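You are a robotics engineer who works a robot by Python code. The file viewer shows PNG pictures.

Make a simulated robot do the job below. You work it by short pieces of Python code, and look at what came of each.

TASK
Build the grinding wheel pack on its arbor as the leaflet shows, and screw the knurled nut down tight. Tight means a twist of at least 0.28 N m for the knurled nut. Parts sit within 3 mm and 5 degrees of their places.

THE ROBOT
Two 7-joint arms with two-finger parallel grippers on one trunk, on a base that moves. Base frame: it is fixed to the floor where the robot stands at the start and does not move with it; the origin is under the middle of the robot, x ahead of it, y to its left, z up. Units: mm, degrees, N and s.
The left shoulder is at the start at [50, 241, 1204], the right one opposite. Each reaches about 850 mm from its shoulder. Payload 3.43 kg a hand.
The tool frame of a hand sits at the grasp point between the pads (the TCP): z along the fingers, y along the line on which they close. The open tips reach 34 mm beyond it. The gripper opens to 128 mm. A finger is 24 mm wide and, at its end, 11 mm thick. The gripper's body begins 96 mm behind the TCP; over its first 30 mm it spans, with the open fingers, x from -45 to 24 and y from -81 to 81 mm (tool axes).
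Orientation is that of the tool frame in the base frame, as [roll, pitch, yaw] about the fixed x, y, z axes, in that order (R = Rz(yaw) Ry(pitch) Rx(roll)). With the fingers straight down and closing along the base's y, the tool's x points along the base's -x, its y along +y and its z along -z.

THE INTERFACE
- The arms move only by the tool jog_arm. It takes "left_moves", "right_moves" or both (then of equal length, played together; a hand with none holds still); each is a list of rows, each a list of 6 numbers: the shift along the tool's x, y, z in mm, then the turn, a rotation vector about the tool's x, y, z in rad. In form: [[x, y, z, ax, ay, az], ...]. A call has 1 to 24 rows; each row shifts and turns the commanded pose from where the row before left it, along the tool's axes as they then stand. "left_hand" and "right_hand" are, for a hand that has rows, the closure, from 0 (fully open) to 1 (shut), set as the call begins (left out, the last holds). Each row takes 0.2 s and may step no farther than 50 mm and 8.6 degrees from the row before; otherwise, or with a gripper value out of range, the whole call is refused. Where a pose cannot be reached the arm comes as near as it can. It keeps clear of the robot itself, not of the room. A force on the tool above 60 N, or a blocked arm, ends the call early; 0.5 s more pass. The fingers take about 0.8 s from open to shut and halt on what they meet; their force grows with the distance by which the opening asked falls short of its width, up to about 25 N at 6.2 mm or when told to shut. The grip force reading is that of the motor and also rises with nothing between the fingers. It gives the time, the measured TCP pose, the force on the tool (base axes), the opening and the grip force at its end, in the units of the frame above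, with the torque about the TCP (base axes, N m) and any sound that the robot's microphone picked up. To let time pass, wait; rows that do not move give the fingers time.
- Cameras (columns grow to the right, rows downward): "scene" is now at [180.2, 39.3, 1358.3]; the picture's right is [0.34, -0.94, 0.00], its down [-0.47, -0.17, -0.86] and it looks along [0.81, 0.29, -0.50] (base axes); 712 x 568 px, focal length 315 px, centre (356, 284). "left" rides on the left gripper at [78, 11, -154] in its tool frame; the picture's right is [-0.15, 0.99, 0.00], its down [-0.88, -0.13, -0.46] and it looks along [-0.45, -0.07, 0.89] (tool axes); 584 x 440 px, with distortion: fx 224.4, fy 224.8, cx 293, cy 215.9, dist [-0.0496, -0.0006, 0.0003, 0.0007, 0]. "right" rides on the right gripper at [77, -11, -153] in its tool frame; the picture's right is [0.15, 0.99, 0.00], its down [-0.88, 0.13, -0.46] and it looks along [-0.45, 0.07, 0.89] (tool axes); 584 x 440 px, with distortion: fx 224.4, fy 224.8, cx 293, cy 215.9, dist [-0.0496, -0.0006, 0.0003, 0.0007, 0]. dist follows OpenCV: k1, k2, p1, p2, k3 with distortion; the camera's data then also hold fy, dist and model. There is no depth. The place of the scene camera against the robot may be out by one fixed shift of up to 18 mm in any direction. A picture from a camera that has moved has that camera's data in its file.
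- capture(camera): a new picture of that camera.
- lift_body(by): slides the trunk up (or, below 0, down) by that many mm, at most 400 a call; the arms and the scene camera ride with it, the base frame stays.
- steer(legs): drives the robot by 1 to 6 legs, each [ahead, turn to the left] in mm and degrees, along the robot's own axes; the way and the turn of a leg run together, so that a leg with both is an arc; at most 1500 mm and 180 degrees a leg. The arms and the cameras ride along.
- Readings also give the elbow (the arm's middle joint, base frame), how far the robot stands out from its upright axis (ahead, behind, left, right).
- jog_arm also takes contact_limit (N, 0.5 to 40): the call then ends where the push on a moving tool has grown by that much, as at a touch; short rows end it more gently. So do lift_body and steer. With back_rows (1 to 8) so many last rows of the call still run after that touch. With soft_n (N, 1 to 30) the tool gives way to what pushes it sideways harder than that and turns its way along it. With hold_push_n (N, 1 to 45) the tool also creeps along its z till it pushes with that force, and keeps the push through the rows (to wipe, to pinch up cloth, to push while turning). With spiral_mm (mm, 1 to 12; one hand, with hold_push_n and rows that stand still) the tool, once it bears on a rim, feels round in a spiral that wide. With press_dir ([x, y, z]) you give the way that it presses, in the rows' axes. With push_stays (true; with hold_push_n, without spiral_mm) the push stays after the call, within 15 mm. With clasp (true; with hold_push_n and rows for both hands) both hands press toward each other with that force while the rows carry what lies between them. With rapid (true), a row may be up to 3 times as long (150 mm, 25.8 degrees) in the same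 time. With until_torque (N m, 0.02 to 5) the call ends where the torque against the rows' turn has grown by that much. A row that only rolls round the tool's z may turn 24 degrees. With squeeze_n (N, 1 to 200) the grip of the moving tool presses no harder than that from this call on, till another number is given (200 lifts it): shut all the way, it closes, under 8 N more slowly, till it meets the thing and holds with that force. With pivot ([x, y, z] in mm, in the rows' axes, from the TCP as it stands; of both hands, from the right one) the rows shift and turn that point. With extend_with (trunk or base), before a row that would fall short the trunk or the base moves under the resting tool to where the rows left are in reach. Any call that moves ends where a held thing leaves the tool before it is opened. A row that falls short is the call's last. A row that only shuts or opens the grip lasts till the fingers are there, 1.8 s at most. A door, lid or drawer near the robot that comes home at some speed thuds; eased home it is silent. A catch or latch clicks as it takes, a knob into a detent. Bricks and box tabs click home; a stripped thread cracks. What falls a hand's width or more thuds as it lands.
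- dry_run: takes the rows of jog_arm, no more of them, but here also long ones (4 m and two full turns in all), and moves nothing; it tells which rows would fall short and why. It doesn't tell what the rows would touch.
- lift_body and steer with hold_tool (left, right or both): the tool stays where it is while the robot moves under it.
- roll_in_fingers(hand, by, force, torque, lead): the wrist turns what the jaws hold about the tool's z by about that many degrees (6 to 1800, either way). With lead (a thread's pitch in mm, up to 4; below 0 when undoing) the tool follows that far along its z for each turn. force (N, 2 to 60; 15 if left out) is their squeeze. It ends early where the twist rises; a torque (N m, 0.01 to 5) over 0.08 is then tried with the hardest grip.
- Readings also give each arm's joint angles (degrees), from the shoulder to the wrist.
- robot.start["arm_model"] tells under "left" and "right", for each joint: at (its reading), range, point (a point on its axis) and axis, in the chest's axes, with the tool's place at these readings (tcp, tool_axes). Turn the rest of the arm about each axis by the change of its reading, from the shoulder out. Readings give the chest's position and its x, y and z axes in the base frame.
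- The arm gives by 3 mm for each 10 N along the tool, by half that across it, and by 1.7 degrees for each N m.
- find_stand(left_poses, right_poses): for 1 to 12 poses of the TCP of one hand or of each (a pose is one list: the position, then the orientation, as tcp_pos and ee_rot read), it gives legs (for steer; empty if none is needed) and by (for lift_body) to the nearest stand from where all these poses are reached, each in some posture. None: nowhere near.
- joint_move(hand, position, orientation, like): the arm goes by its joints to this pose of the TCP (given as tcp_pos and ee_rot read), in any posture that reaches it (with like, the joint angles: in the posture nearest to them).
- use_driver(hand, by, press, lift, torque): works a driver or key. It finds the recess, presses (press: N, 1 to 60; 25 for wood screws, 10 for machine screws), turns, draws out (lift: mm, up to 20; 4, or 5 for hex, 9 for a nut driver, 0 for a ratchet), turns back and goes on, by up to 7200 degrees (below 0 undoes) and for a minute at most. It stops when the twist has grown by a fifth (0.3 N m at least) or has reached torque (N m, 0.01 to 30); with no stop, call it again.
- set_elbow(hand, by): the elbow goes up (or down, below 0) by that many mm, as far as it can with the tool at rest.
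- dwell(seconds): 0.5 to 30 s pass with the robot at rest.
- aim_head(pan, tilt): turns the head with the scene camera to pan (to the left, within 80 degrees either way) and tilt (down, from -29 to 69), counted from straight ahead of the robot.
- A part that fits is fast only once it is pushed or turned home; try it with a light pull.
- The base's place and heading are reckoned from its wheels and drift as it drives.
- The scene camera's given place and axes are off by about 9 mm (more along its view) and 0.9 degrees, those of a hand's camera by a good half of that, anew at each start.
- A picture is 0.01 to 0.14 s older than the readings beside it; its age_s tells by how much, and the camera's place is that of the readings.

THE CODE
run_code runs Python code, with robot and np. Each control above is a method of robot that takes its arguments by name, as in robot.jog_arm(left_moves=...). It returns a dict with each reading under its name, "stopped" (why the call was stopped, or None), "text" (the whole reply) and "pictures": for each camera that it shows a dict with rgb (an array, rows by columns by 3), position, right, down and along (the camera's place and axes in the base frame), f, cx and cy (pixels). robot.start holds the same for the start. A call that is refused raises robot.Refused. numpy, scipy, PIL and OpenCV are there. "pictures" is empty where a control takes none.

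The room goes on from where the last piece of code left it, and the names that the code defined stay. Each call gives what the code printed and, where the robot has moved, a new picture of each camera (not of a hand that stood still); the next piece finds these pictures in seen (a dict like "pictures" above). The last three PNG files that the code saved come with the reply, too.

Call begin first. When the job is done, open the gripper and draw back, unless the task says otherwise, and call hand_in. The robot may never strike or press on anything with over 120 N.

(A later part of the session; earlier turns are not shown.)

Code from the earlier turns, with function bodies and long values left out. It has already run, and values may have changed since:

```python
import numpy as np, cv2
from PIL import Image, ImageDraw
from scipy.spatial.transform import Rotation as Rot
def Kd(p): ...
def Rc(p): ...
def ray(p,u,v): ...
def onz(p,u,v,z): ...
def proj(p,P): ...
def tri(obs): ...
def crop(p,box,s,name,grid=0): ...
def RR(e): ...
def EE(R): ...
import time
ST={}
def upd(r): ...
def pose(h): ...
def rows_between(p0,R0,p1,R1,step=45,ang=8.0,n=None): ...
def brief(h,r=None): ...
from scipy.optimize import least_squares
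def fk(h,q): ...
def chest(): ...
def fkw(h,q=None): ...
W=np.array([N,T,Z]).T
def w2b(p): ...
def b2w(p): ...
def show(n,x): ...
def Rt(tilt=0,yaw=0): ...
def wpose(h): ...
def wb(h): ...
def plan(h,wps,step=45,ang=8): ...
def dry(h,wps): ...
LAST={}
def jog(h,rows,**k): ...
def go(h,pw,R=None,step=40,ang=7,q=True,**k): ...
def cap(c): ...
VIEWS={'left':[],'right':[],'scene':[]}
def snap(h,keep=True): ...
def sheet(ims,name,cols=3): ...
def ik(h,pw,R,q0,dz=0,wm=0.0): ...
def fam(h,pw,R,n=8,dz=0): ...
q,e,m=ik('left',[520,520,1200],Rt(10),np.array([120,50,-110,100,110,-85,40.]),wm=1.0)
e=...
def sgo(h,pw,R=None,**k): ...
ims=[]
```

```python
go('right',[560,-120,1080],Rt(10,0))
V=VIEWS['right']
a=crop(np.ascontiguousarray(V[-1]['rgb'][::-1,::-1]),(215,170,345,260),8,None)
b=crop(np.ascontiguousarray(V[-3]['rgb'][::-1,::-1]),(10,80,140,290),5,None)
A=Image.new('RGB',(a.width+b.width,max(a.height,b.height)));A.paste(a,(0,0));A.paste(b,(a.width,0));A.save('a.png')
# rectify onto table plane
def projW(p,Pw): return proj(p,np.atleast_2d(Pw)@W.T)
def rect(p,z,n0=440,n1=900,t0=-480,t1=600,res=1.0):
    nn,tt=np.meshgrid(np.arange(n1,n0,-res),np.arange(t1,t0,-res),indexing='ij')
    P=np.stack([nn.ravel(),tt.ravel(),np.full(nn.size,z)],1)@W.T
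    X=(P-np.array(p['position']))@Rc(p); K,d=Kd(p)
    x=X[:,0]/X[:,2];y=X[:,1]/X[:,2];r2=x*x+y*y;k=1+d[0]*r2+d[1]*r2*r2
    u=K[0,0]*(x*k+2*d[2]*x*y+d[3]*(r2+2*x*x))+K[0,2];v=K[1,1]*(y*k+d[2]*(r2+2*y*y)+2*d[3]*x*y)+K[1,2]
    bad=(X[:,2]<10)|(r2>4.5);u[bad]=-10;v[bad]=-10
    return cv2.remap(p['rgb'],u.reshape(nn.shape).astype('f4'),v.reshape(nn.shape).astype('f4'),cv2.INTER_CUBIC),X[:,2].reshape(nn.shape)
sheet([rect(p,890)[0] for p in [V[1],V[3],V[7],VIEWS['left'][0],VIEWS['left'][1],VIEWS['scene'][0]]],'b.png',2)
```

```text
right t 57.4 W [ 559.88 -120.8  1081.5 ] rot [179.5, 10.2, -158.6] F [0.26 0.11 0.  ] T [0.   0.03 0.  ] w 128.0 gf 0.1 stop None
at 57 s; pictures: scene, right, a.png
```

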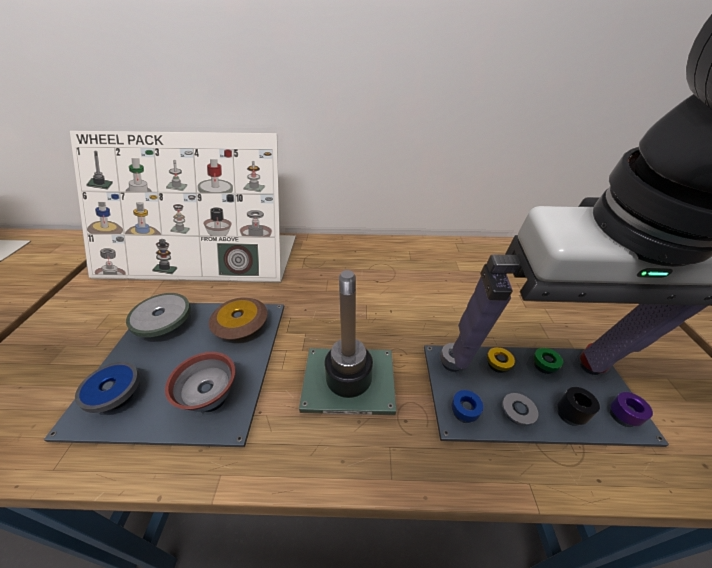

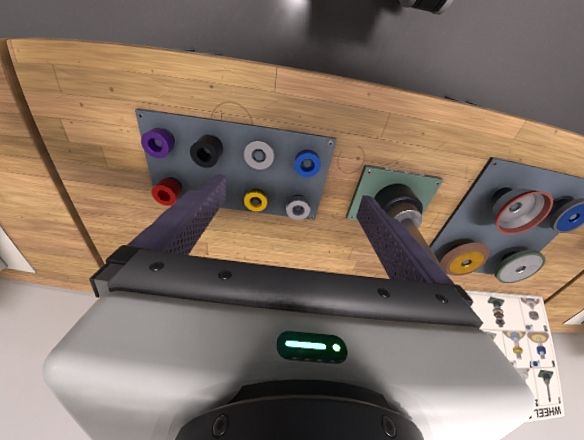

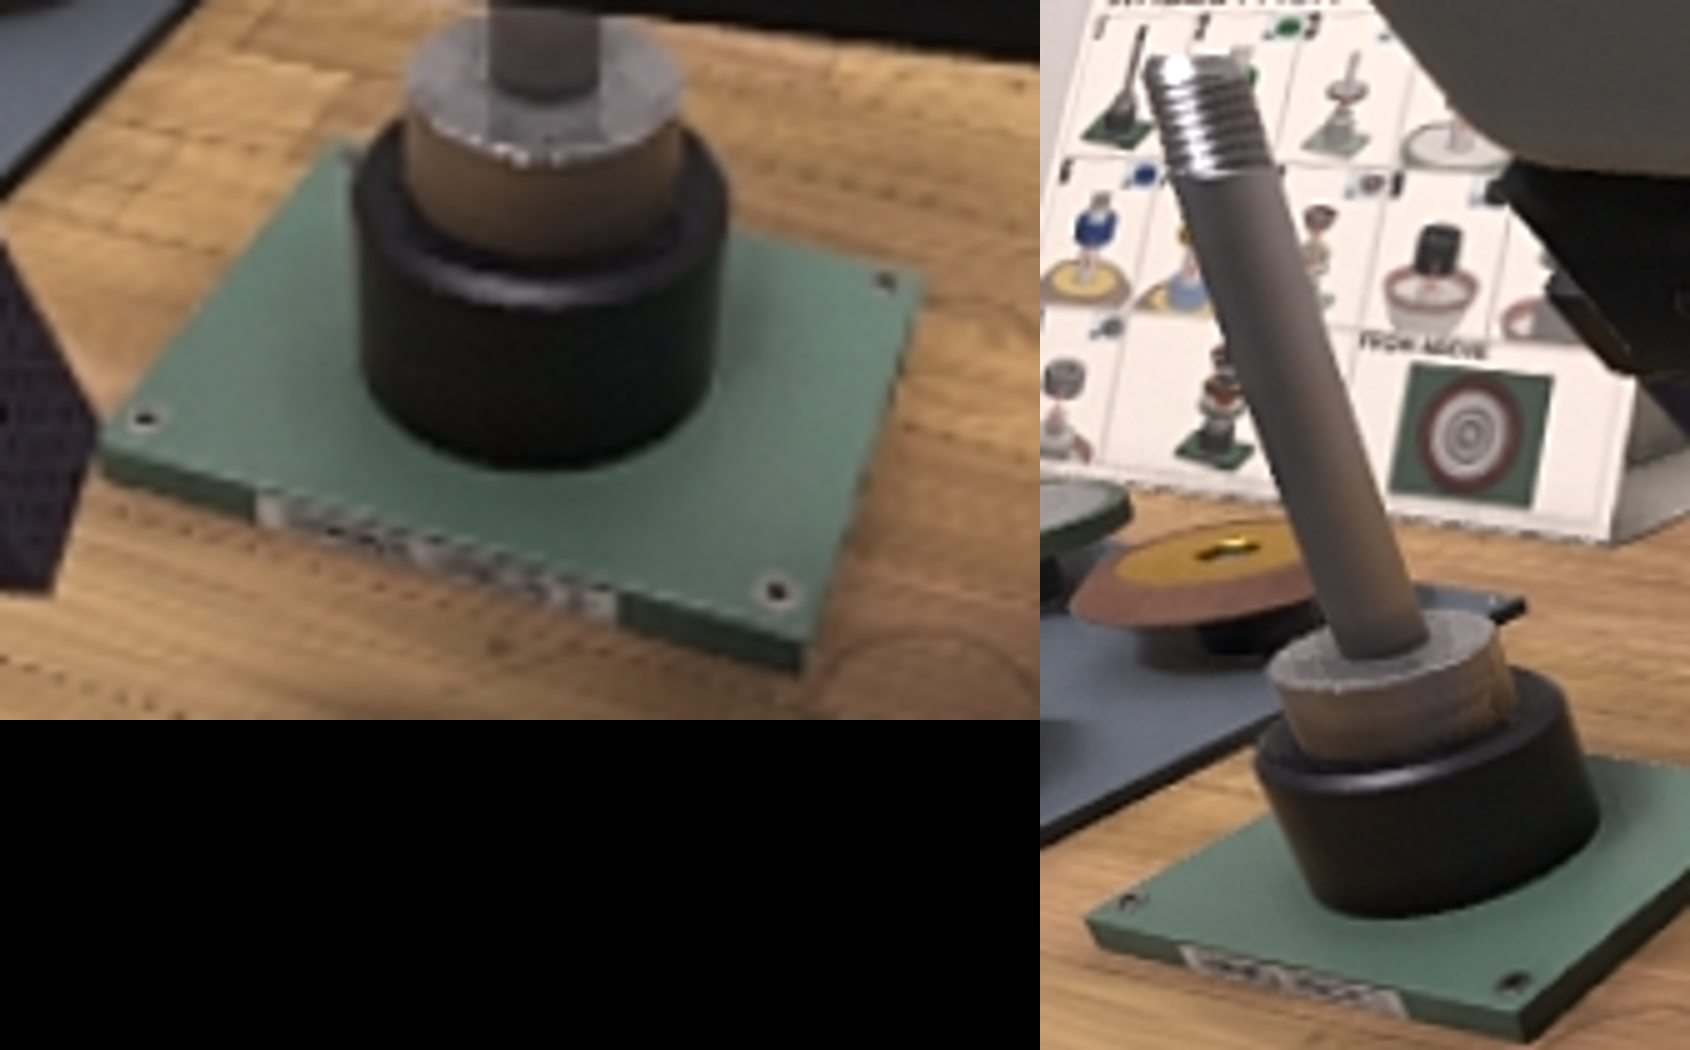

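View /workdir/runs/start0/b.png

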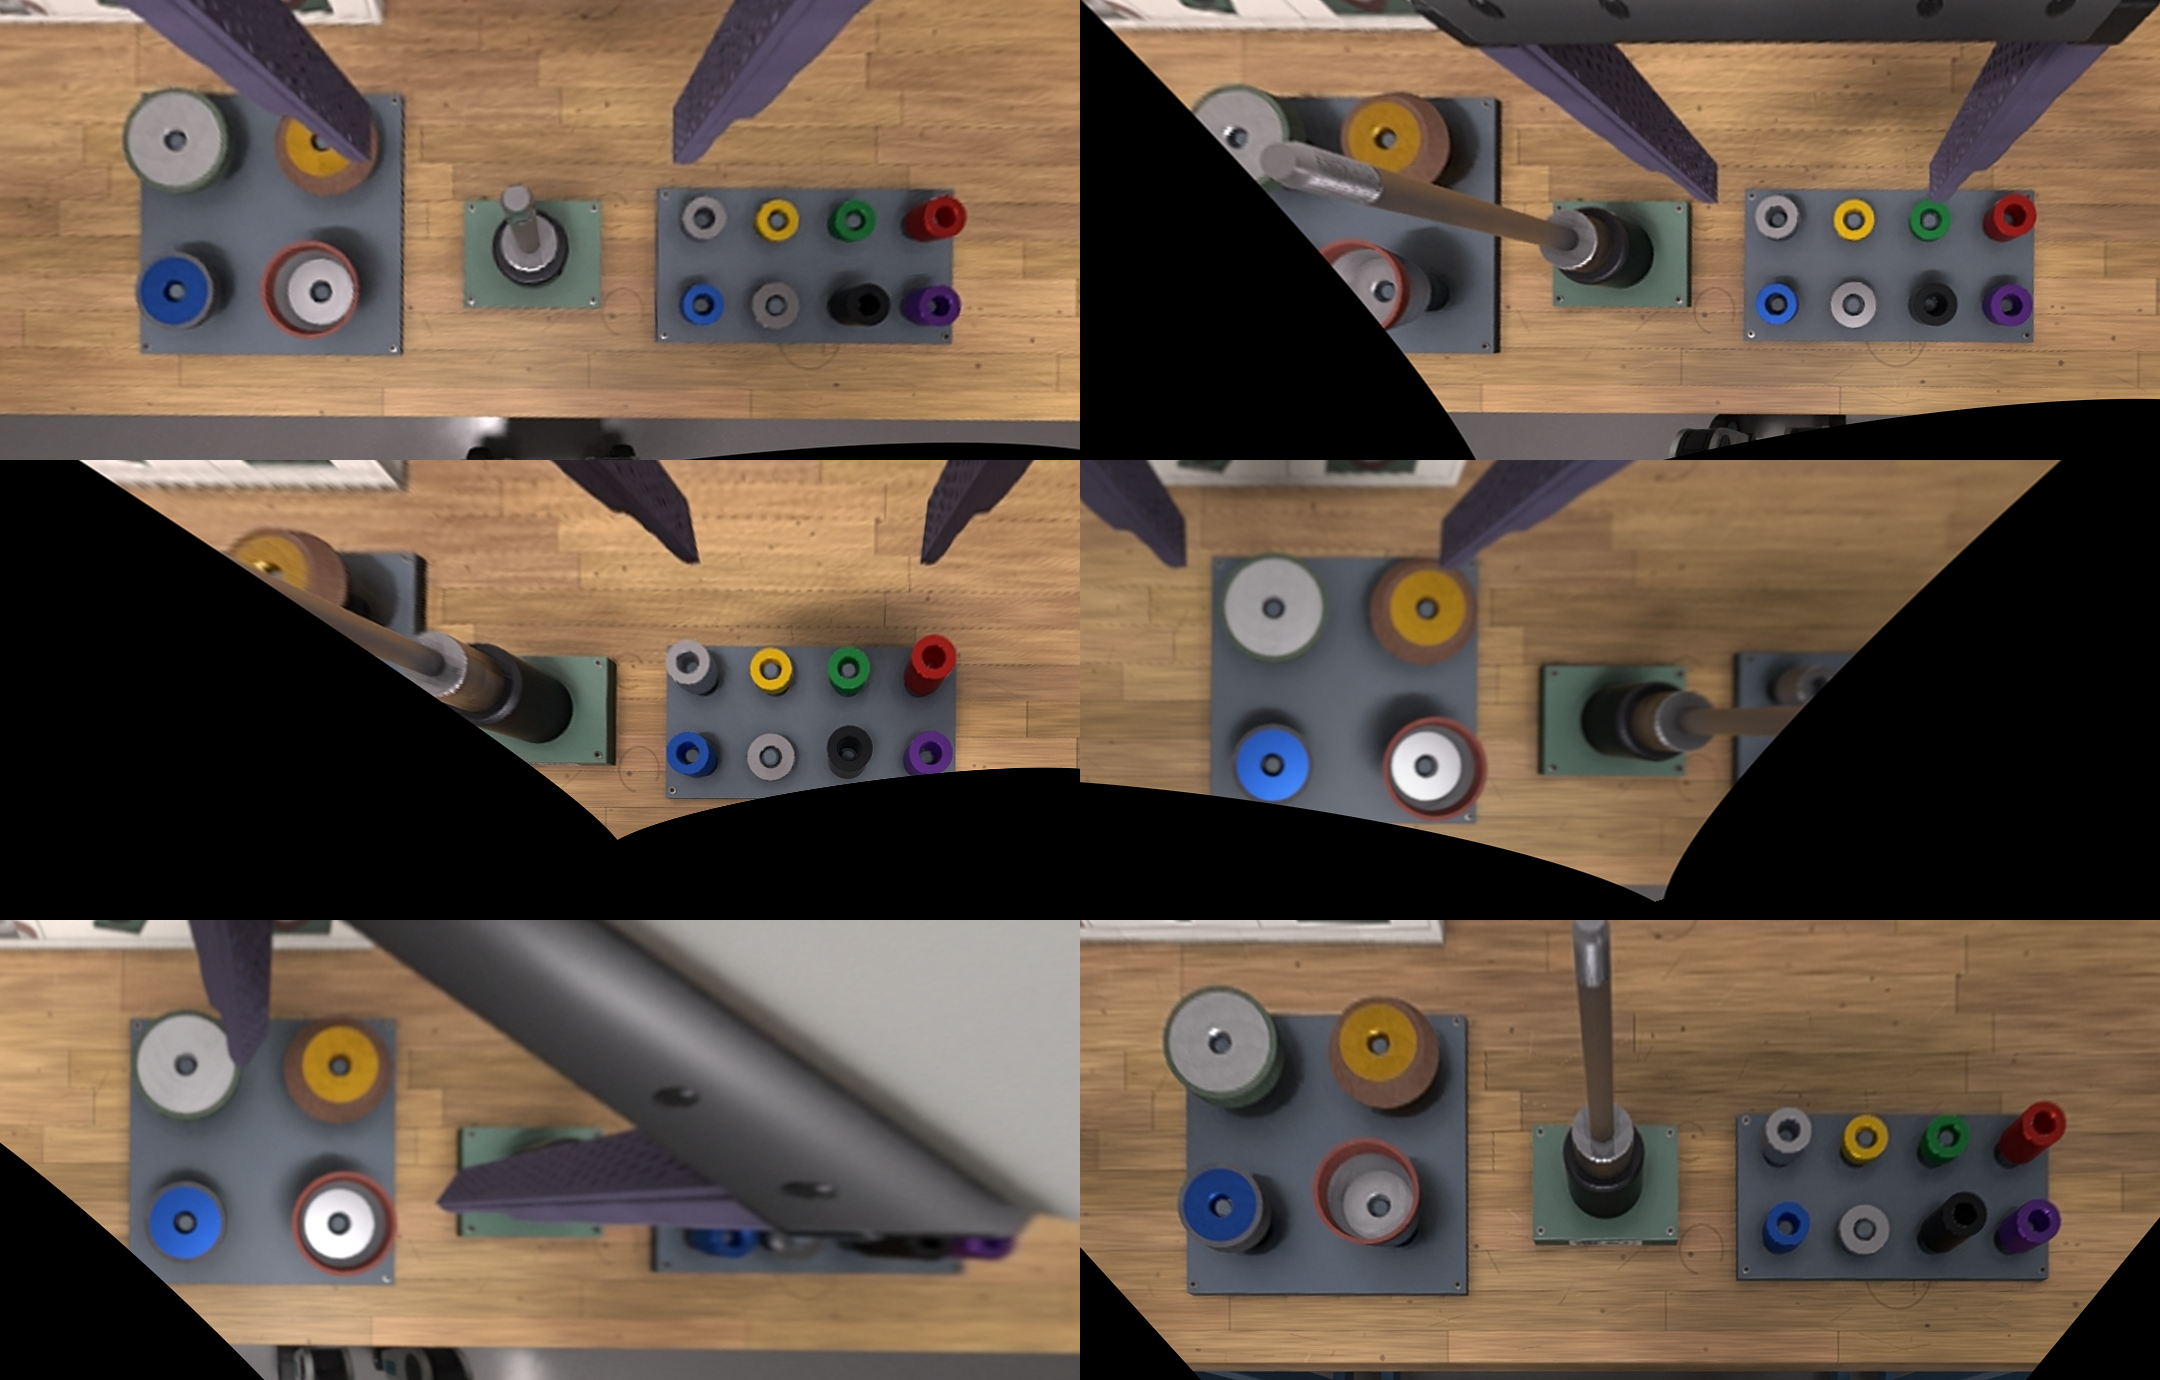

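```python
import scipy.sparse as sp
CAL={c:np.zeros(6) for c in ['left','right','scene']}
def corr(p,x=None,d=None):
    """apply mount correction x (camera frame: shift mm, rotvec deg) and per-view correction d (base frame)"""
    if x is None: x=CAL[p['cam']]
    R=Rc(p); U,_,Vt=np.linalg.svd(R); R=U@Vt
    pos=np.array(p['position'])+R@x[:3]; R=R@Rot.from_rotvec(np.radians(x[3:])).as_matrix()
    if d is not None: pos=pos+d[:3]; R=Rot.from_rotvec(np.radians(d[3:])).as_matrix()@R
    q=dict(p); q['position']=pos; q['right'],q['down'],q['along']=R.T; return q
def fproj(p,P):
    X=(P-np.array(p['position']))@Rc(p); K,d=Kd(p)
    x=X[:,0]/X[:,2];y=X[:,1]/X[:,2];r2=x*x+y*y;k=1+d[0]*r2+d[1]*r2*r2
    return np.stack([K[0,0]*(x*k+2*d[2]*x*y+d[3]*(r2+2*x*x))+K[0,2],K[1,1]*(y*k+d[2]*(r2+2*y*y)+2*d[3]*x*y)+K[1,2]],1)
def prep(p,z):
    im,dep=rect(p,z); hsv=cv2.cvtColor(im,cv2.COLOR_RGB2HSV)
    m=((hsv[...,0]>=8)&(hsv[...,0]<=22)&(hsv[...,1]>55)&(hsv[...,1]<175)&(hsv[...,2]>70)).astype('u1')
    m=cv2.morphologyEx(m,cv2.MORPH_CLOSE,np.ones((5,5),'u1'))
    g=np.log(im.astype('f4').mean(2)+10); b=cv2.GaussianBlur(g,(0,0),1.3)-cv2.GaussianBlur(g,(0,0),6)
    return b,m,dep
HP=16
def match(a,b,y,x,S):
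    t=a[y-HP:y+HP+1,x-HP:x+HP+1]; 
    if y-HP-S<0 or x-HP-S<0 or y+HP+S+1>b.shape[0] or x+HP+S+1>b.shape[1]: return None
    c=cv2.matchTemplate(b[y-HP-S:y+HP+S+1,x-HP-S:x+HP+S+1],t,cv2.TM_CCOEFF_NORMED)
    j,i=np.unravel_index(c.argmax(),c.shape)
    if c[j,i]<0.72 or min(i,j)==0 or max(i,j)==2*S: return None
    dx=c[j,i-1]-2*c[j,i]+c[j,i+1]; dy=c[j-1,i]-2*c[j,i]+c[j+1,i]
    if dx>-0.02: return None
    return y+j-S-(c[j+1,i]-c[j-1,i])/2/dy, x+i-S-(c[j,i+1]-c[j,i-1])/2/dx
def tracks(cv,z,S):
    D=[prep(p,z) for p in cv]
    ok=[cv2.erode(m,np.ones((2*HP+9,2*HP+9),'u1'),borderValue=0) for b,m,d in D]
    taken=np.zeros(ok[0].shape,'u1'); obs=[];pts=[]
    order=sorted(range(len(cv)),key=lambda i:(cv[i]['cam']=='left',cv[i]['position'][2]))
    for i in order:
        b=D[i][0]; e=cv2.cornerMinEigenVal(b,15)
        c=cv2.goodFeaturesToTrack(b,150,0.03,16,mask=(ok[i]&(1-taken)&(D[i][2]<520)).astype('u1'),blockSize=15)
        if c is None: continue
        for x,y in c[:,0].astype(int):
            o=[(i,y,x)]
            for j in range(len(cv)):
                if j!=i and ok[j][y,x]:
                    m=match(b,D[j][0],y,x,S)
                    if m: o.append((j,)+m)
            if len(o)>=3:
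                cv2.circle(taken,(int(x),int(y)),14,1,-1)
                for j,yy,xx in o: obs.append((j,len(pts))+tuple(fproj(cv[j],w2b([900-yy,600-xx,z])[None])[0]))
                pts.append([900-y,600-x])
    return np.array(obs),np.array(pts,float)
def BA(AV,obs,pts,z0,sp_=0.7,sr=0.15):
    nv=len(AV);cams=['left','right','scene'];vi=obs[:,0].astype(int);pi=obs[:,1].astype(int)
    def un(x): return x[:18].reshape(3,6),x[18],x[19:19+6*nv].reshape(nv,6),x[19+6*nv:].reshape(-1,2)
    def f(x):
        C,z,D,P=un(x); P3=np.c_[P,np.full(len(P),z)]@W.T; r=np.zeros((len(obs),2))
        for i,p in enumerate(AV):
            k=vi==i
            if k.any(): r[k]=fproj(corr(p,C[cams.index(p['cam'])],D[i]),P3[pi[k]])-obs[k,2:]
        r=r/0.35; n=np.linalg.norm(r,axis=1,keepdims=True)+1e-9; r=r/n*np.sqrt(2*np.log1p(n*n/2))
        return np.r_[r.ravel(),(C/np.array([[4,4,4,.5,.5,.5]]*2+[[12,12,12,1,1,1]])).ravel(),(D/np.array([sp_]*3+[sr]*3)).ravel()]
    x0=np.r_[np.concatenate([CAL[c] for c in cams]),z0,np.zeros(6*nv),pts.ravel()]
    J=sp.lil_matrix((2*len(obs)+18+6*nv,len(x0)),dtype=int)
    for k in range(len(obs)):
        c=cams.index(AV[vi[k]]['cam']); cols=list(range(6*c,6*c+6))+[18]+list(range(19+6*vi[k],25+6*vi[k]))+[19+6*nv+2*pi[k],20+6*nv+2*pi[k]]
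        J[2*k,cols]=1;J[2*k+1,cols]=1
    for k in range(18):J[2*len(obs)+k,k]=1
    for k in range(6*nv):J[2*len(obs)+18+k,19+k]=1
    from scipy.optimize._numdiff import approx_derivative,group_columns
    Js=J.tocsr(); g=group_columns(Js)
    o=least_squares(f,x0,jac=lambda x:approx_derivative(f,x,method='2-point',abs_step=1e-4,sparsity=(Js,g)).toarray(),max_nfev=30,x_scale='jac')
    C,z,D,P=un(o.x); print('cost',o.cost/len(obs),'n',len(obs),len(pts),'z',z)
    return dict(zip(cams,C)),z,D,P
AV=VIEWS['right']+VIEWS['left']+VIEWS['scene']
t0=time.time()
obs,pts=tracks([corr(p) for p in AV],890,16); print(len(obs),len(pts),np.bincount(obs[:,0].astype(int)),time.time()-t0)
CAL,ZT,DV,PT=BA(AV,obs,pts,890); print(CAL,time.time()-t0); print(DV)
```

```text
1042 209 [109 108  77  73  60  30  63  66  38  62  71  25  39  42  46  42  27  64] 19.135872840881348
cost 0.26926120483526206 n 1042 209 z 879.6308199789889
{'left': array([ 1.7 ,  5.03,  0.32,  0.17,  0.32, -0.  ]), 'right': array([ -1.41,   2.44, -12.55,  -0.  ,   0.19,  -0.11]), 'scene': array([ 1.26,  1.45, 24.79, -0.04,  0.54, -0.13])} 24.886796474456787
[[ 0.06  0.23  0.12  0.01 -0.07  0.08]
 [ 0.35  0.51 -1.11  0.    0.12 -0.01]
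 [ 0.22  0.01  1.03  0.1  -0.03  0.02]
 [-0.49  0.05  0.92 -0.02  0.05 -0.04]
 [ 0.35 -0.36 -0.15 -0.01  0.03 -0.03]
 [ 0.46  0.03  0.43  0.11  0.04 -0.02]
 [-0.16 -0.1   0.15  0.02  0.01 -0.03]
 [-0.67 -0.23 -0.39 -0.08 -0.02 -0.01]
 [-0.4  -0.14 -0.64 -0.06  0.07  0.03]
 [ 0.43  0.85 -0.9   0.   -0.03 -0.07]
 [-0.58 -0.16  0.72 -0.01 -0.03 -0.03]
 [ 0.86 -0.38  0.11 -0.01 -0.06  0.04]
 [ 0.32 -0.12 -0.41 -0.01  0.06 -0.  ]
 [ 0.03 -0.49 -0.27  0.06  0.02  0.06]
 [-0.83  0.56  1.14  0.1  -0.02 -0.  ]
 [-0.68 -0.17 -0.42 -0.08  0.05  0.01]
 [ 0.69 -0.12 -0.29 -0.01 -0.07 -0.07]
 [ 0.06  0.02 -0.06 -0.01  0.   -0.  ]]
at 57 s; pictures: none, as the robot has not moved
```

```python
obs,pts=tracks([corr(p) for p in AV],ZT,5); print(len(obs),len(pts),np.bincount(obs[:,0].astype(int)))
CAL,ZT,DV,PT=BA(AV,obs,pts,ZT); print(CAL); print(DV.std(0))
CV=[corr(p,None,d) for p,d in zip(AV,DV)]
def overlay(p,box,s,curves=(),pts=(),name=None,flip=False,grid=0):
    im=crop(p,box,s,None,grid); dr=ImageDraw.Draw(im)
    for c in curves:
        uv=(fproj(p,c)-np.array(box[:2])+.5)*s; dr.line([tuple(x) for x in uv],fill=(0,255,255),width=1)
    for P in pts:
        u,v=(fproj(p,np.array(P)[None])[0]-np.array(box[:2])+.5)*s; dr.line([u-4,v,u+4,v],fill=(255,0,255));dr.line([u,v-4,u,v+4],fill=(255,0,255))
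    if flip: im=im.rotate(180)
    if name: im.save(name)
    return im
def fingers(p):
    out=[];w=p['w']/2
    for sg in(-1,1):
        c=np.array([[12,sg*w,-20],[12,sg*w,34],[-12,sg*w,34],[-12,sg*(w+11),34],[12,sg*(w+11),34],[12,sg*w,34],[-12,sg*w,34],[-12,sg*w,-20]],float)
        out.append(c@p['R'].T+p['tcp'])
    return out
def stack(ims,name,cols=None):
    cols=cols or len(ims); w=max(i.width for i in ims);h=max(i.height for i in ims)
    A=Image.new('RGB',(w*cols,h*((len(ims)+cols-1)//cols)))
    for k,i in enumerate(ims):A.paste(i,(k%cols*w,k//cols*h))
    A.save(name)
pr=corr(VIEWS['right'][7]);pl=corr(VIEWS['left'][0])
stack([overlay(pr,(160,155,430,260),6,fingers(pr),grid=10),overlay(pl,(160,155,430,260),6,fingers(pl),grid=10)],'a.png',1)
```

```text
1411 202 [126 130  99  89  85  43  93  81  57  67  77  68  65  46  56  55  33 141]
cost 0.16672797395652597 n 1411 202 z 879.7065567556215
{'left': array([ 1.5 ,  5.36,  0.54,  0.29,  0.3 , -0.04]), 'right': array([ -1.6 ,   2.22, -12.75,  -0.02,   0.21,  -0.16]), 'scene': array([ 3.11,  1.09, 23.86, -0.06,  0.37, -0.12])}
[0.56 0.34 0.7  0.06 0.05 0.04]
at 57 s; pictures: a.png
```

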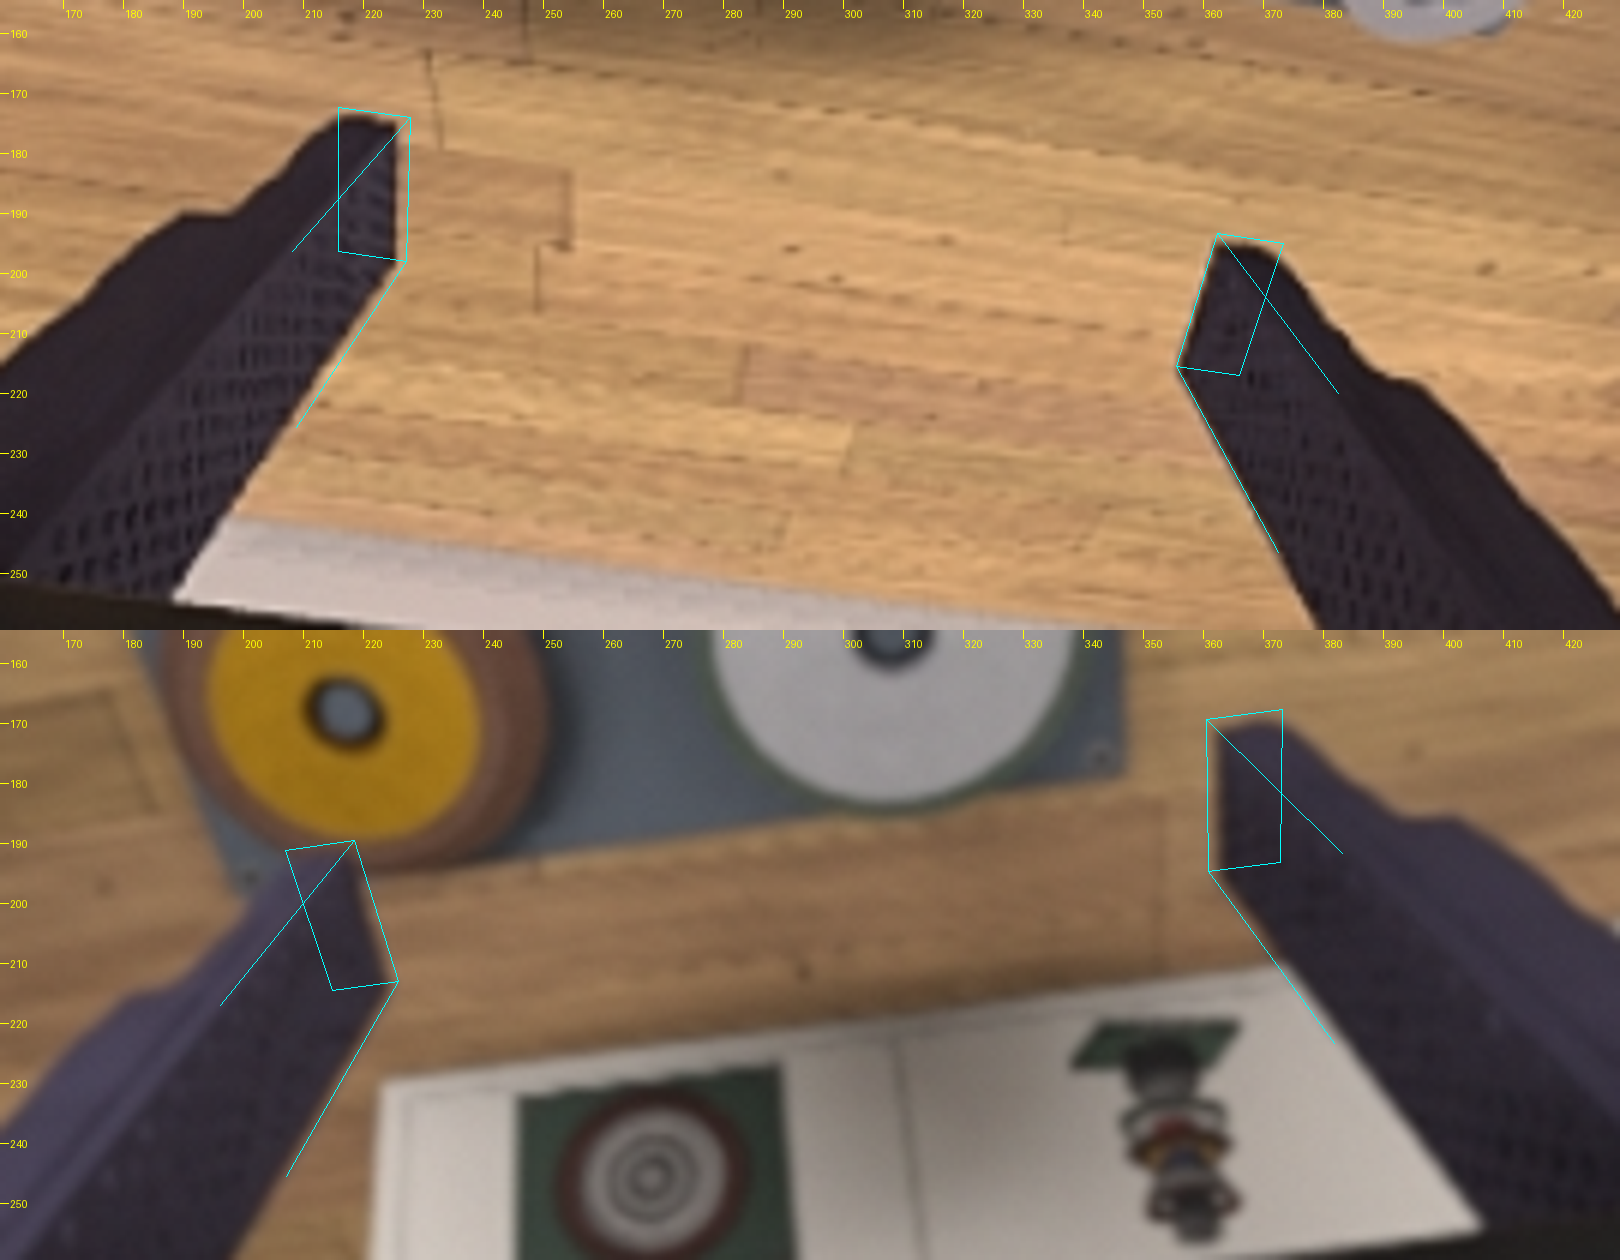

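```python
from scipy.ndimage import map_coordinates
from scipy.optimize import minimize
def circ(n,t,z,r,k=72):
    a=np.linspace(0,2*np.pi,k+1); return np.stack([n+r*np.cos(a),t+r*np.sin(a),np.full(k+1,z)],1)@W.T
def patch(p,n,t,z,h=35,res=0.25):
    nn,tt=np.meshgrid(np.arange(n+h,n-h,-res),np.arange(t+h,t-h,-res),indexing='ij')
    P=np.stack([nn.ravel(),tt.ravel(),np.full(nn.size,z)],1)@W.T
    uv=fproj(p,P).astype('f4')
    return cv2.remap(p['rgb'],uv[:,0].reshape(nn.shape),uv[:,1].reshape(nn.shape),cv2.INTER_CUBIC)
guess={'nut':(678,-100,912),'yel':(678,-174,906),'grn':(678,-250,906),'red':(678,-324,922),'blu':(592,-100,912),'was':(592,-174,903),'blk':(592,-250,932),'pur':(592,-324,915)}
ims=[]
for vi in [3,4,6,7,9,17]:
    for k,g in guess.items():
        im=Image.fromarray(patch(CV[vi],*g,h=35,res=1/3)); dr=ImageDraw.Draw(im); dr.line([105,95,105,115],fill='cyan');dr.line([95,105,115,105],fill='cyan'); ims.append(im)
stack(ims,'a.png',8)
```

```text
at 57 s; pictures: a.png
```

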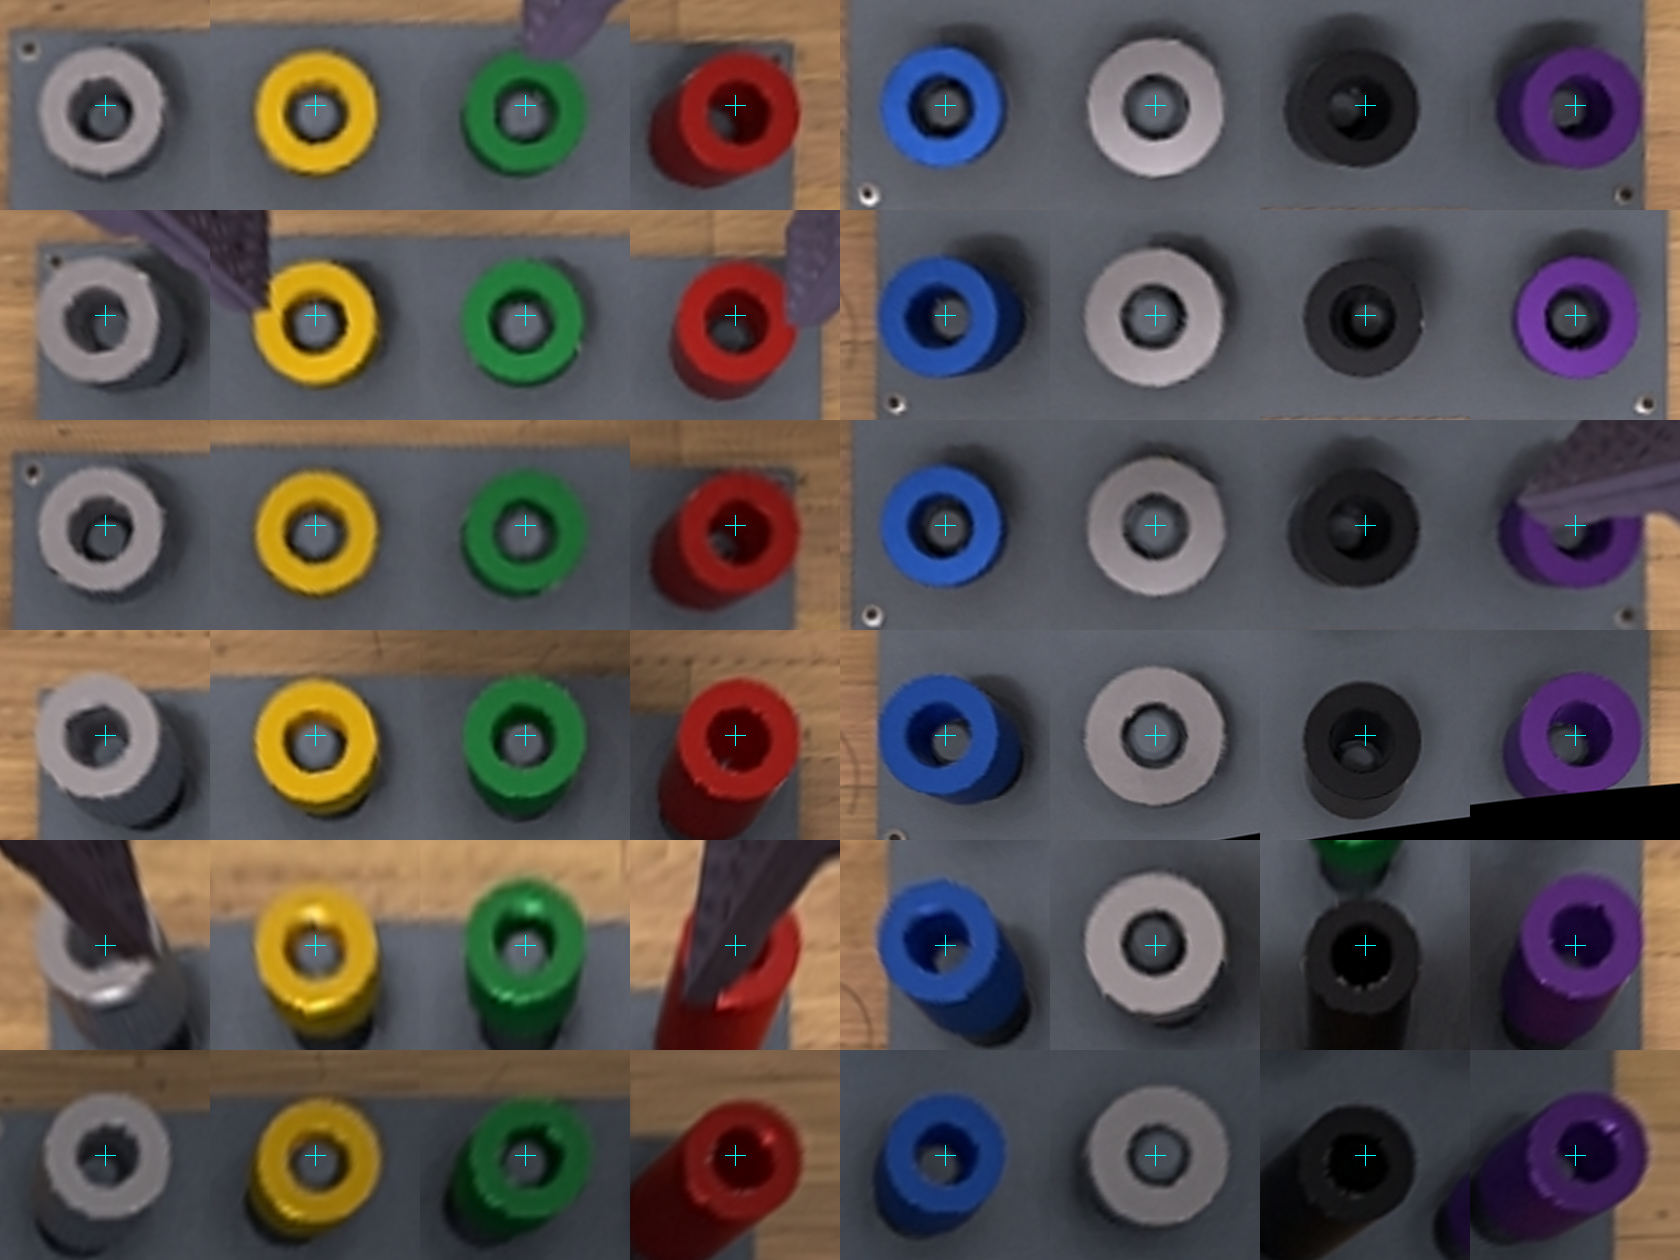

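```python
def smooth(p):
    if '_s' not in p: p['_s']=cv2.GaussianBlur(p['rgb'].astype('f4'),(0,0),0.6)
    return p['_s']
def samp(p,uv):
    s_=smooth(p); return np.stack([map_coordinates(s_[...,c],[uv[:,1],uv[:,0]],order=1,mode='nearest') for c in range(3)],1)
def edge(p,n,t,z,r,d=0.8):
    a=samp(p,fproj(p,circ(n,t,z,r-d)));b=samp(p,fproj(p,circ(n,t,z,r+d)))
    return np.linalg.norm(a-b,axis=1)
def fitc(views,g,radii,fixz=False):
    def f(x):
        z=g[2] if fixz else x[2]
        return -sum(np.sqrt(edge(p,x[0],x[1],z,r)+4).mean() for p in views for r in x[3:])
    x0=np.r_[g,radii].astype(float)
    o=minimize(f,x0,method='Nelder-Mead',options=dict(initial_simplex=np.vstack([x0,x0+np.eye(len(x0))*1.0]),xatol=0.02,fatol=1e-4,maxfev=900))
    return o.x
PARTS={}
g0={'nut':(677,-99,915,21,10),'yel':(676,-174,907,20,10),'grn':(676,-250,909,20,10),'red':(676,-325,925,20,10),'blu':(592,-99,914,20,10),'was':(591.5,-174,903,23,10),'blk':(591,-249.5,929,19,10),'pur':(591.5,-325,918,20,10)}
for k,g in g0.items():
    vs=[CV[i] for i in [2,3,4,5,6,7,8,9,10,11,17]]
    x=fitc(vs,g[:3],g[3:]); PARTS[k]=x; print(k,x)
g1={'white':(745,413,912,50,10),'dish':(745,258,912,38,10),'cup':(594,258,940,50)}
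ims=[]
for vi in [1,12,13,15,17]:
    for k,g in list(g1.items())+[('flange',(641,71,950)),('top',(641,71,1093))]:
        im=Image.fromarray(patch(CV[vi],*g[:3],h=70,res=0.5)); dr=ImageDraw.Draw(im); dr.line([140,130,140,150],fill='cyan');dr.line([130,140,150,140],fill='cyan'); ims.append(im)
stack(ims,'a.png',5)
```

```text
nut [675.3  -99.37 915.43  20.41  10.57]
yel [ 675.2  -174.26  906.99   19.93   10.46]
grn [ 675.03 -249.25  909.03   19.77   10.61]
red [ 674.74 -324.09  924.37   19.94   10.4 ]
blu [591.37 -99.04 914.26  19.68  10.67]
was [ 591.29 -174.06  904.49   22.79   10.89]
blk [ 591.01 -248.98  929.55   19.9    10.69]
pur [ 590.84 -323.93  919.32   19.84   10.51]
at 57 s; pictures: a.png
```

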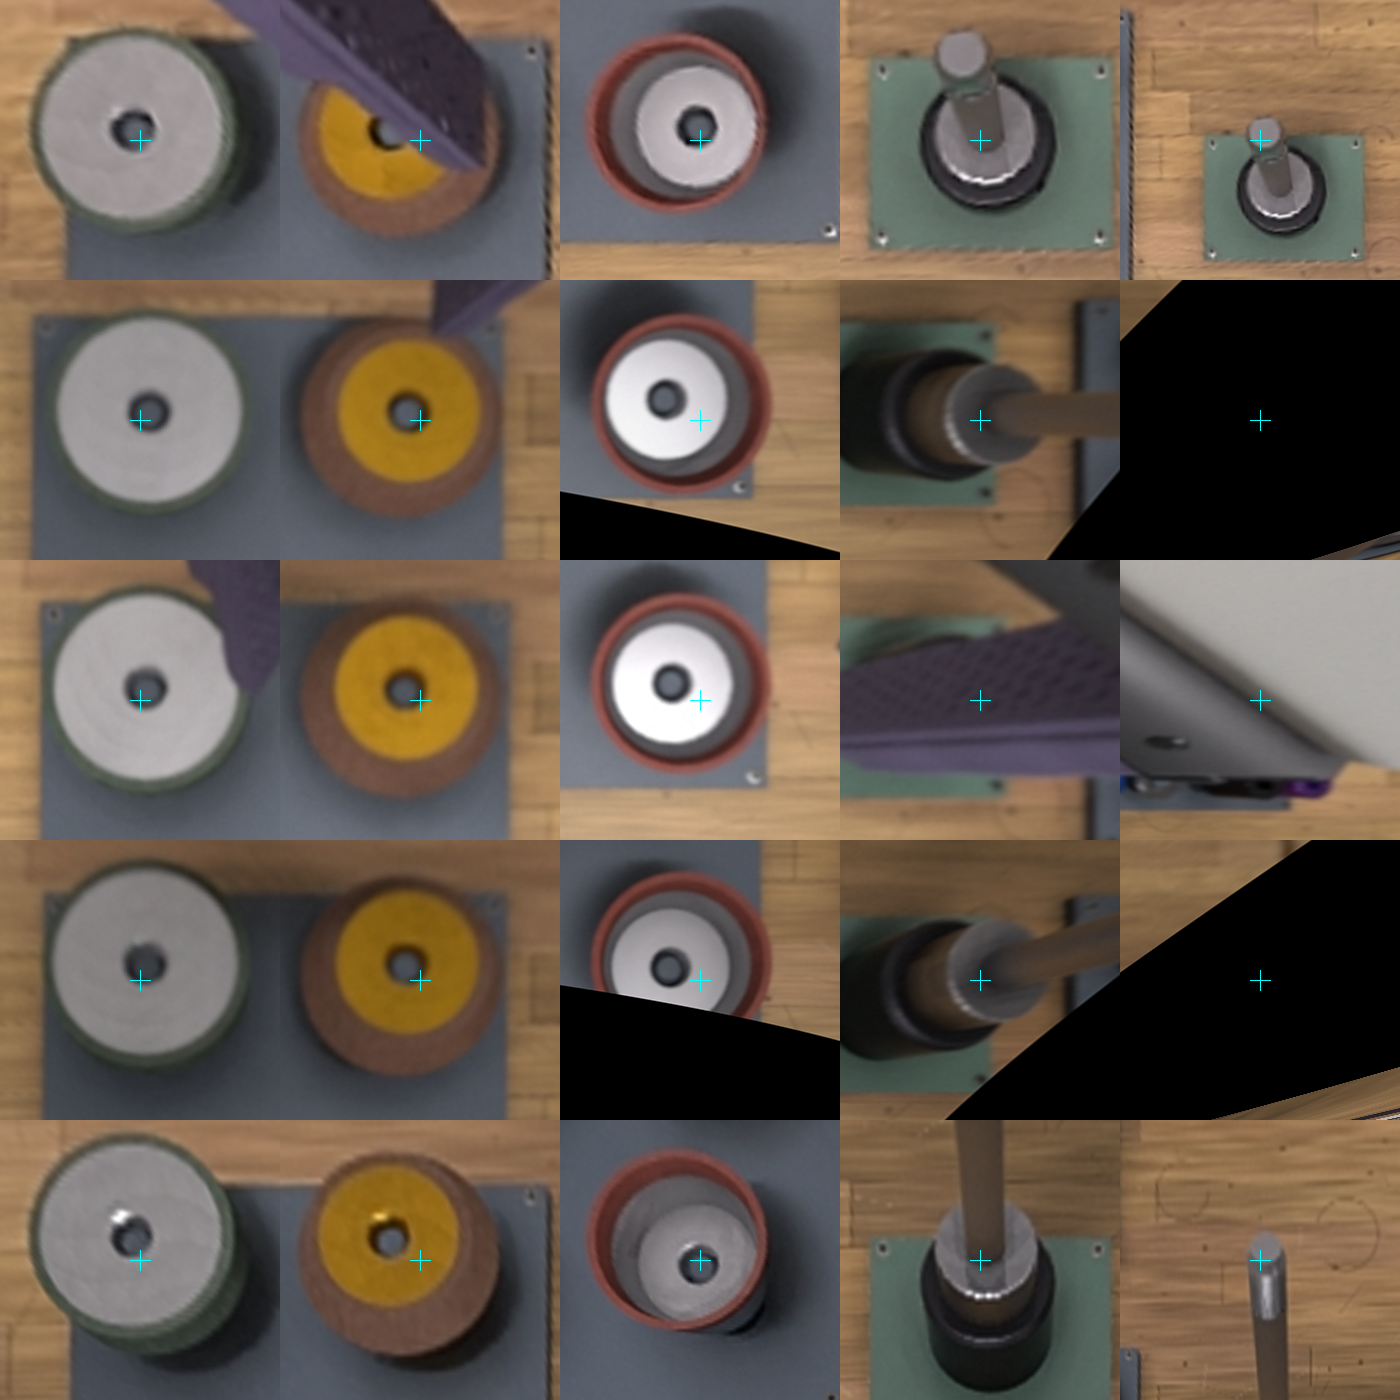

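```python
for k,g,rad,vi in [('white',(748,410,925),(46,10),[0,1,12,13,14,15,17]),('dish',(748,265,925),(35,10),[0,2,12,13,15,16,17]),('cup',(602,268,945),(44,),[0,1,2,12,13,14,16,17]),('cupfloor',(602,268,920),(30,10),[0,1,12,13,14,16,17]),('flange',(643,67,958),(24,),[0,1,2,3,8,12,15,16,17]),('top',(644,67,1098),(8,),[0,1,2,3,17])]:
    x=fitc([CV[i] for i in vi],g,rad);PARTS[k]=x;print(k,x)
ims=[]
for vi in [1,2,3,16,17]:
    for k in ['white','dish','cup','cupfloor','flange','top']:
        g=PARTS[k];h=20 if k=='top' else 60
        im=Image.fromarray(patch(CV[vi],*g[:3],h=h,res=h/130)); dr=ImageDraw.Draw(im)
        for r in g[3:]: R_=r*130/h; dr.ellipse([130-R_,130-R_,130+R_,130+R_],outline='cyan')
        ims.append(im)
stack(ims,'a.png',6)
```

```text
white [746.3  407.86 922.91  44.13  10.1 ]
dish [745.81 267.99 922.92  34.06  10.11]
cup [602.41 268.44 943.17  44.51]
cupfloor [602.03 268.24 923.04  31.17  10.39]
flange [643.6   68.43 954.64  25.05]
top [ 643.64   68.55 1096.47    7.36]
at 57 s; pictures: a.png
```

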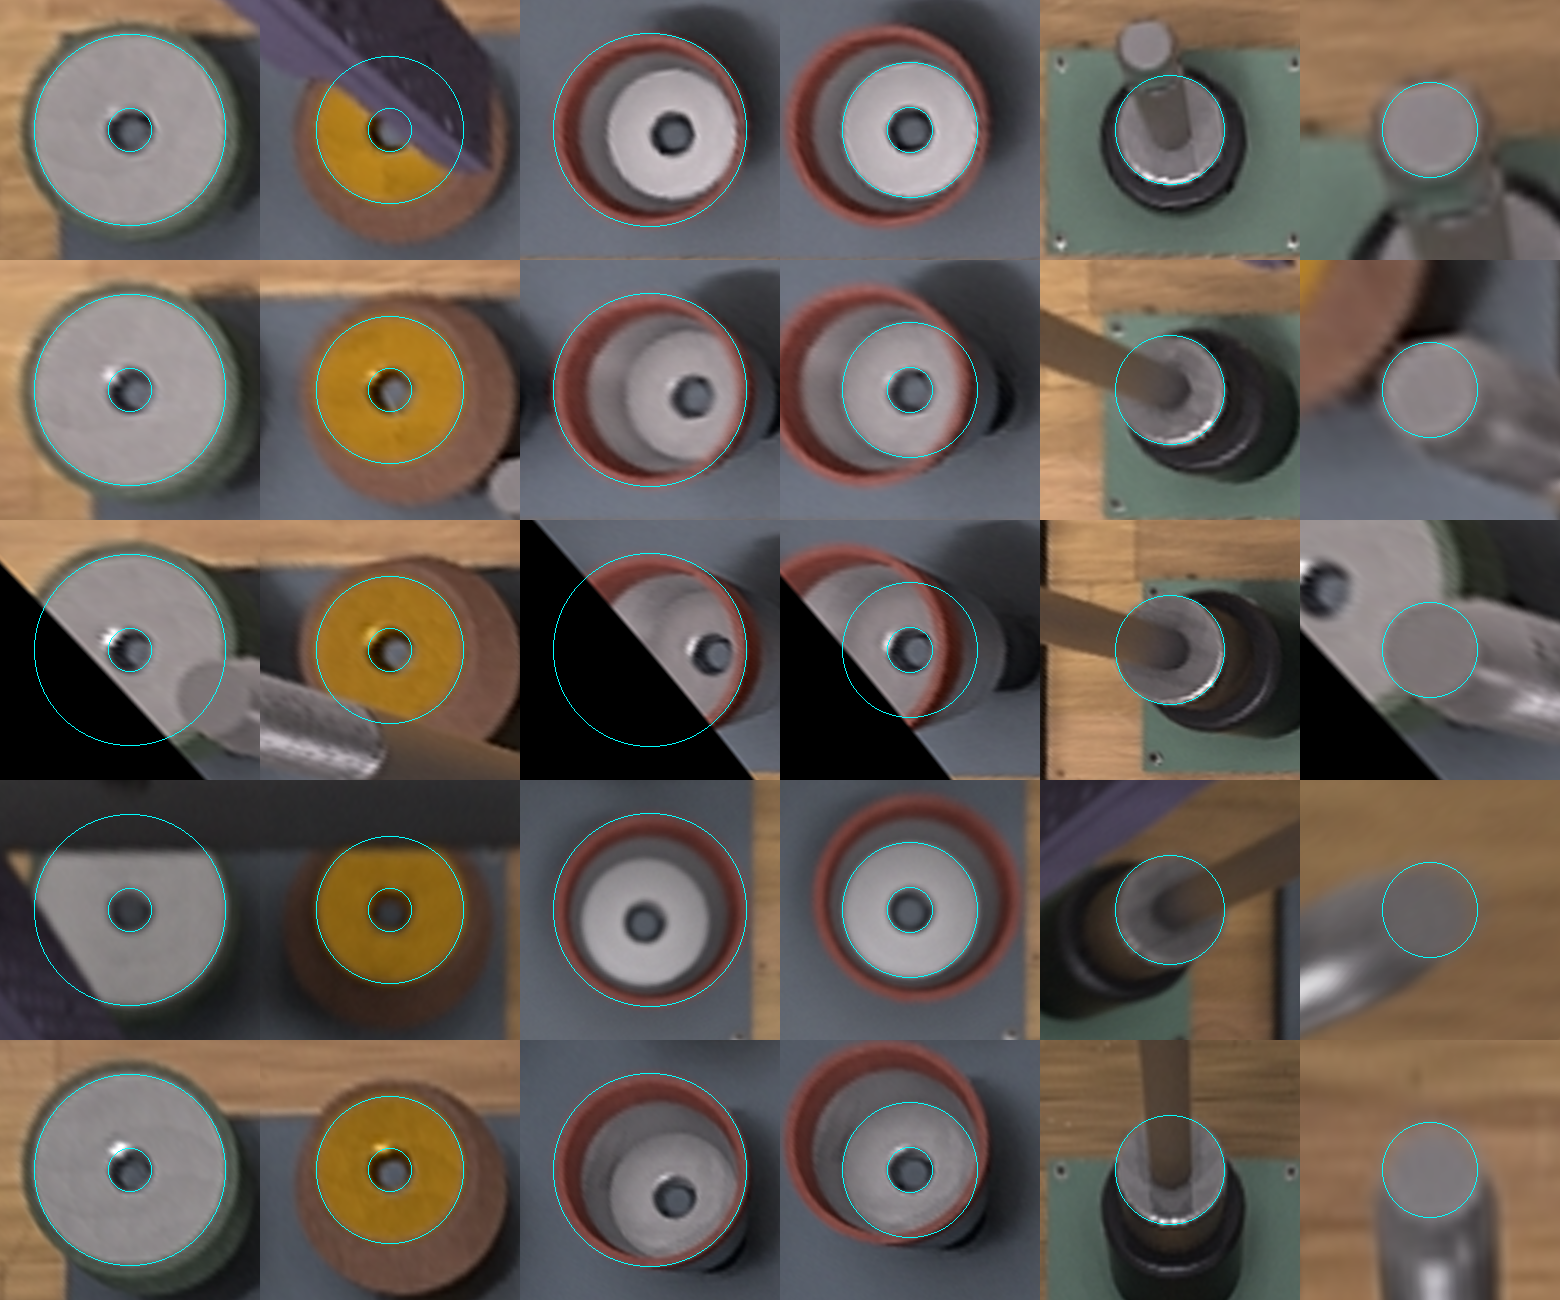

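```python
tg=[660,-249,1000]
go('right',tg,Rt(30))
for i in range(4):
    go('right',tg,Rt(30)); print(b2w(ST['chest position']))
upd(robot.dwell(seconds=1)); wb('right')
jog('right',[[0]*6]*2); wb('right')
jog('right',[[0,0.5,0,0,0,0]]); wb('right')
jog('right',[[0,0.5,0,0,0,0]]); wb('right')
jog('right',[[0,-1,0,0,0,0]]); wb('right')
print(LAST['r']['text'])
```

```text
right t 59.0 W [ 658.17 -248.08  998.4 ] rot [-179.8, 29.7, -158.6] F [ 0.43  0.26 -0.9 ] T [-0.01  0.03  0.01] w 128.0 gf 0.0 stop None
right t 59.6 W [ 659.54 -249.8  1001.1 ] rot [-179.7, 30.2, -158.1] F [-0.    0.54  0.3 ] T [-0.01  0.   -0.02] w 128.0 gf 0.0 stop None
[ 163.85   50.89 1198.1 ]
right t 60.3 W [ 661.96 -247.75 1000.1 ] rot [179.8, 29.9, -158.5] F [ 0.41 -0.59 -0.5 ] T [-0.01 -0.02  0.02] w 128.0 gf 0.0 stop None
[ 163.93   51.08 1198.1 ]
right t 60.9 W [ 660.15 -249.61 1001.  ] rot [179.8, 30.0, -158.5] F [-1.15 -0.73 -0.3 ] T [-0.02 -0.02  0.  ] w 128.0 gf 0.0 stop None
[ 163.89   50.98 1198.1 ]
right t 61.3 W [ 660.61 -249.26  999.1 ] rot [179.8, 30.0, -158.5] F [ 0.41  0.48 -0.1 ] T [ 0.01 -0.    0.  ] w 128.0 gf 0.1 stop None
[ 163.89   50.98 1198.1 ]
right t 62.3 W [ 660.61 -249.26  999.  ] rot [179.8, 30.0, -158.5] F [-0.39 -0.17  0.  ] T [-0.03  0.    0.02] w 128.0 gf 0.1 stop None
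right t 62.8 W [ 660.61 -249.26  999.1 ] rot [179.8, 30.0, -158.5] F [0.24 0.34 0.7 ] T [ 0.02 -0.01 -0.03] w 128.0 gf 0.0 stop None
right t 63.5 W [ 661.55 -247.69  999.4 ] rot [-179.7, 29.9, -158.7] F [ 0.05  0.41 -0.7 ] T [-0.01 -0.04 -0.04] w 128.0 gf 0.1 stop None
right t 63.9 W [ 661.92 -247.84  999.9 ] rot [180.0, 29.8, -158.9] F [-0.49  0.94 -0.6 ] T [-0.01 -0.04 -0.03] w 128.0 gf 0.1 stop None
right t 64.2 W [ 661.79 -247.9   999.9 ] rot [180.0, 29.8, -158.9] F [ 0.08 -0.35 -0.3 ] T [0.03 0.02 0.  ] w 128.0 gf 0.1 stop None
clock: 64.2
left_tcp_pos: [292.4, 675.0, 1199.3]
left_ee_rot: [-179.8, 9.8, -158.7]
left_ft_force: [-0.5, 0.1, -1.0]
left_wrist_torque: [0.0, -0.02, -0.03]
left_grip_width: 127.8
left_finger_force: 0.1
left_joint angles: [147.5, 79.6, -109.8, 99.6, 103.7, -115.2, 20.2]
left_elbow: [10.6, 646.4, 1259.6]
right_tcp_pos: [706.6, 11.9, 999.9]
right_ee_rot: [180.0, 29.8, -158.9]
right_ft_force: [0.2, -0.3, -0.3]
right_wrist_torque: [0.02, 0.03, 0.0]
right_grip_width: 128.0
right_finger_force: 0.1
right_joint angles: [89.4, 71.2, -88.4, 122.3, -114.2, 73.4, -123.8]
right_elbow: [493.1, -313.1, 1199.7]
right joints allow a turn about the tool's z of: [300.0, -50.0]
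trunk travel left (down, up): [-371.0, 30.0]
robot x, y, heading: [132.6, 109.9, 23.0]
stands out: [520.0, 280.0, 601.0, 591.0]
chest position: [133.8, 107.5, 1198.1]
chest axes: [[0.9219, 0.3874, 0.0], [-0.3874, 0.9219, 0.0], [0.0, 0.0, 1.0]]
head pan, tilt: [0.1, 40.0]
at 64 s; pictures: scene, right
```

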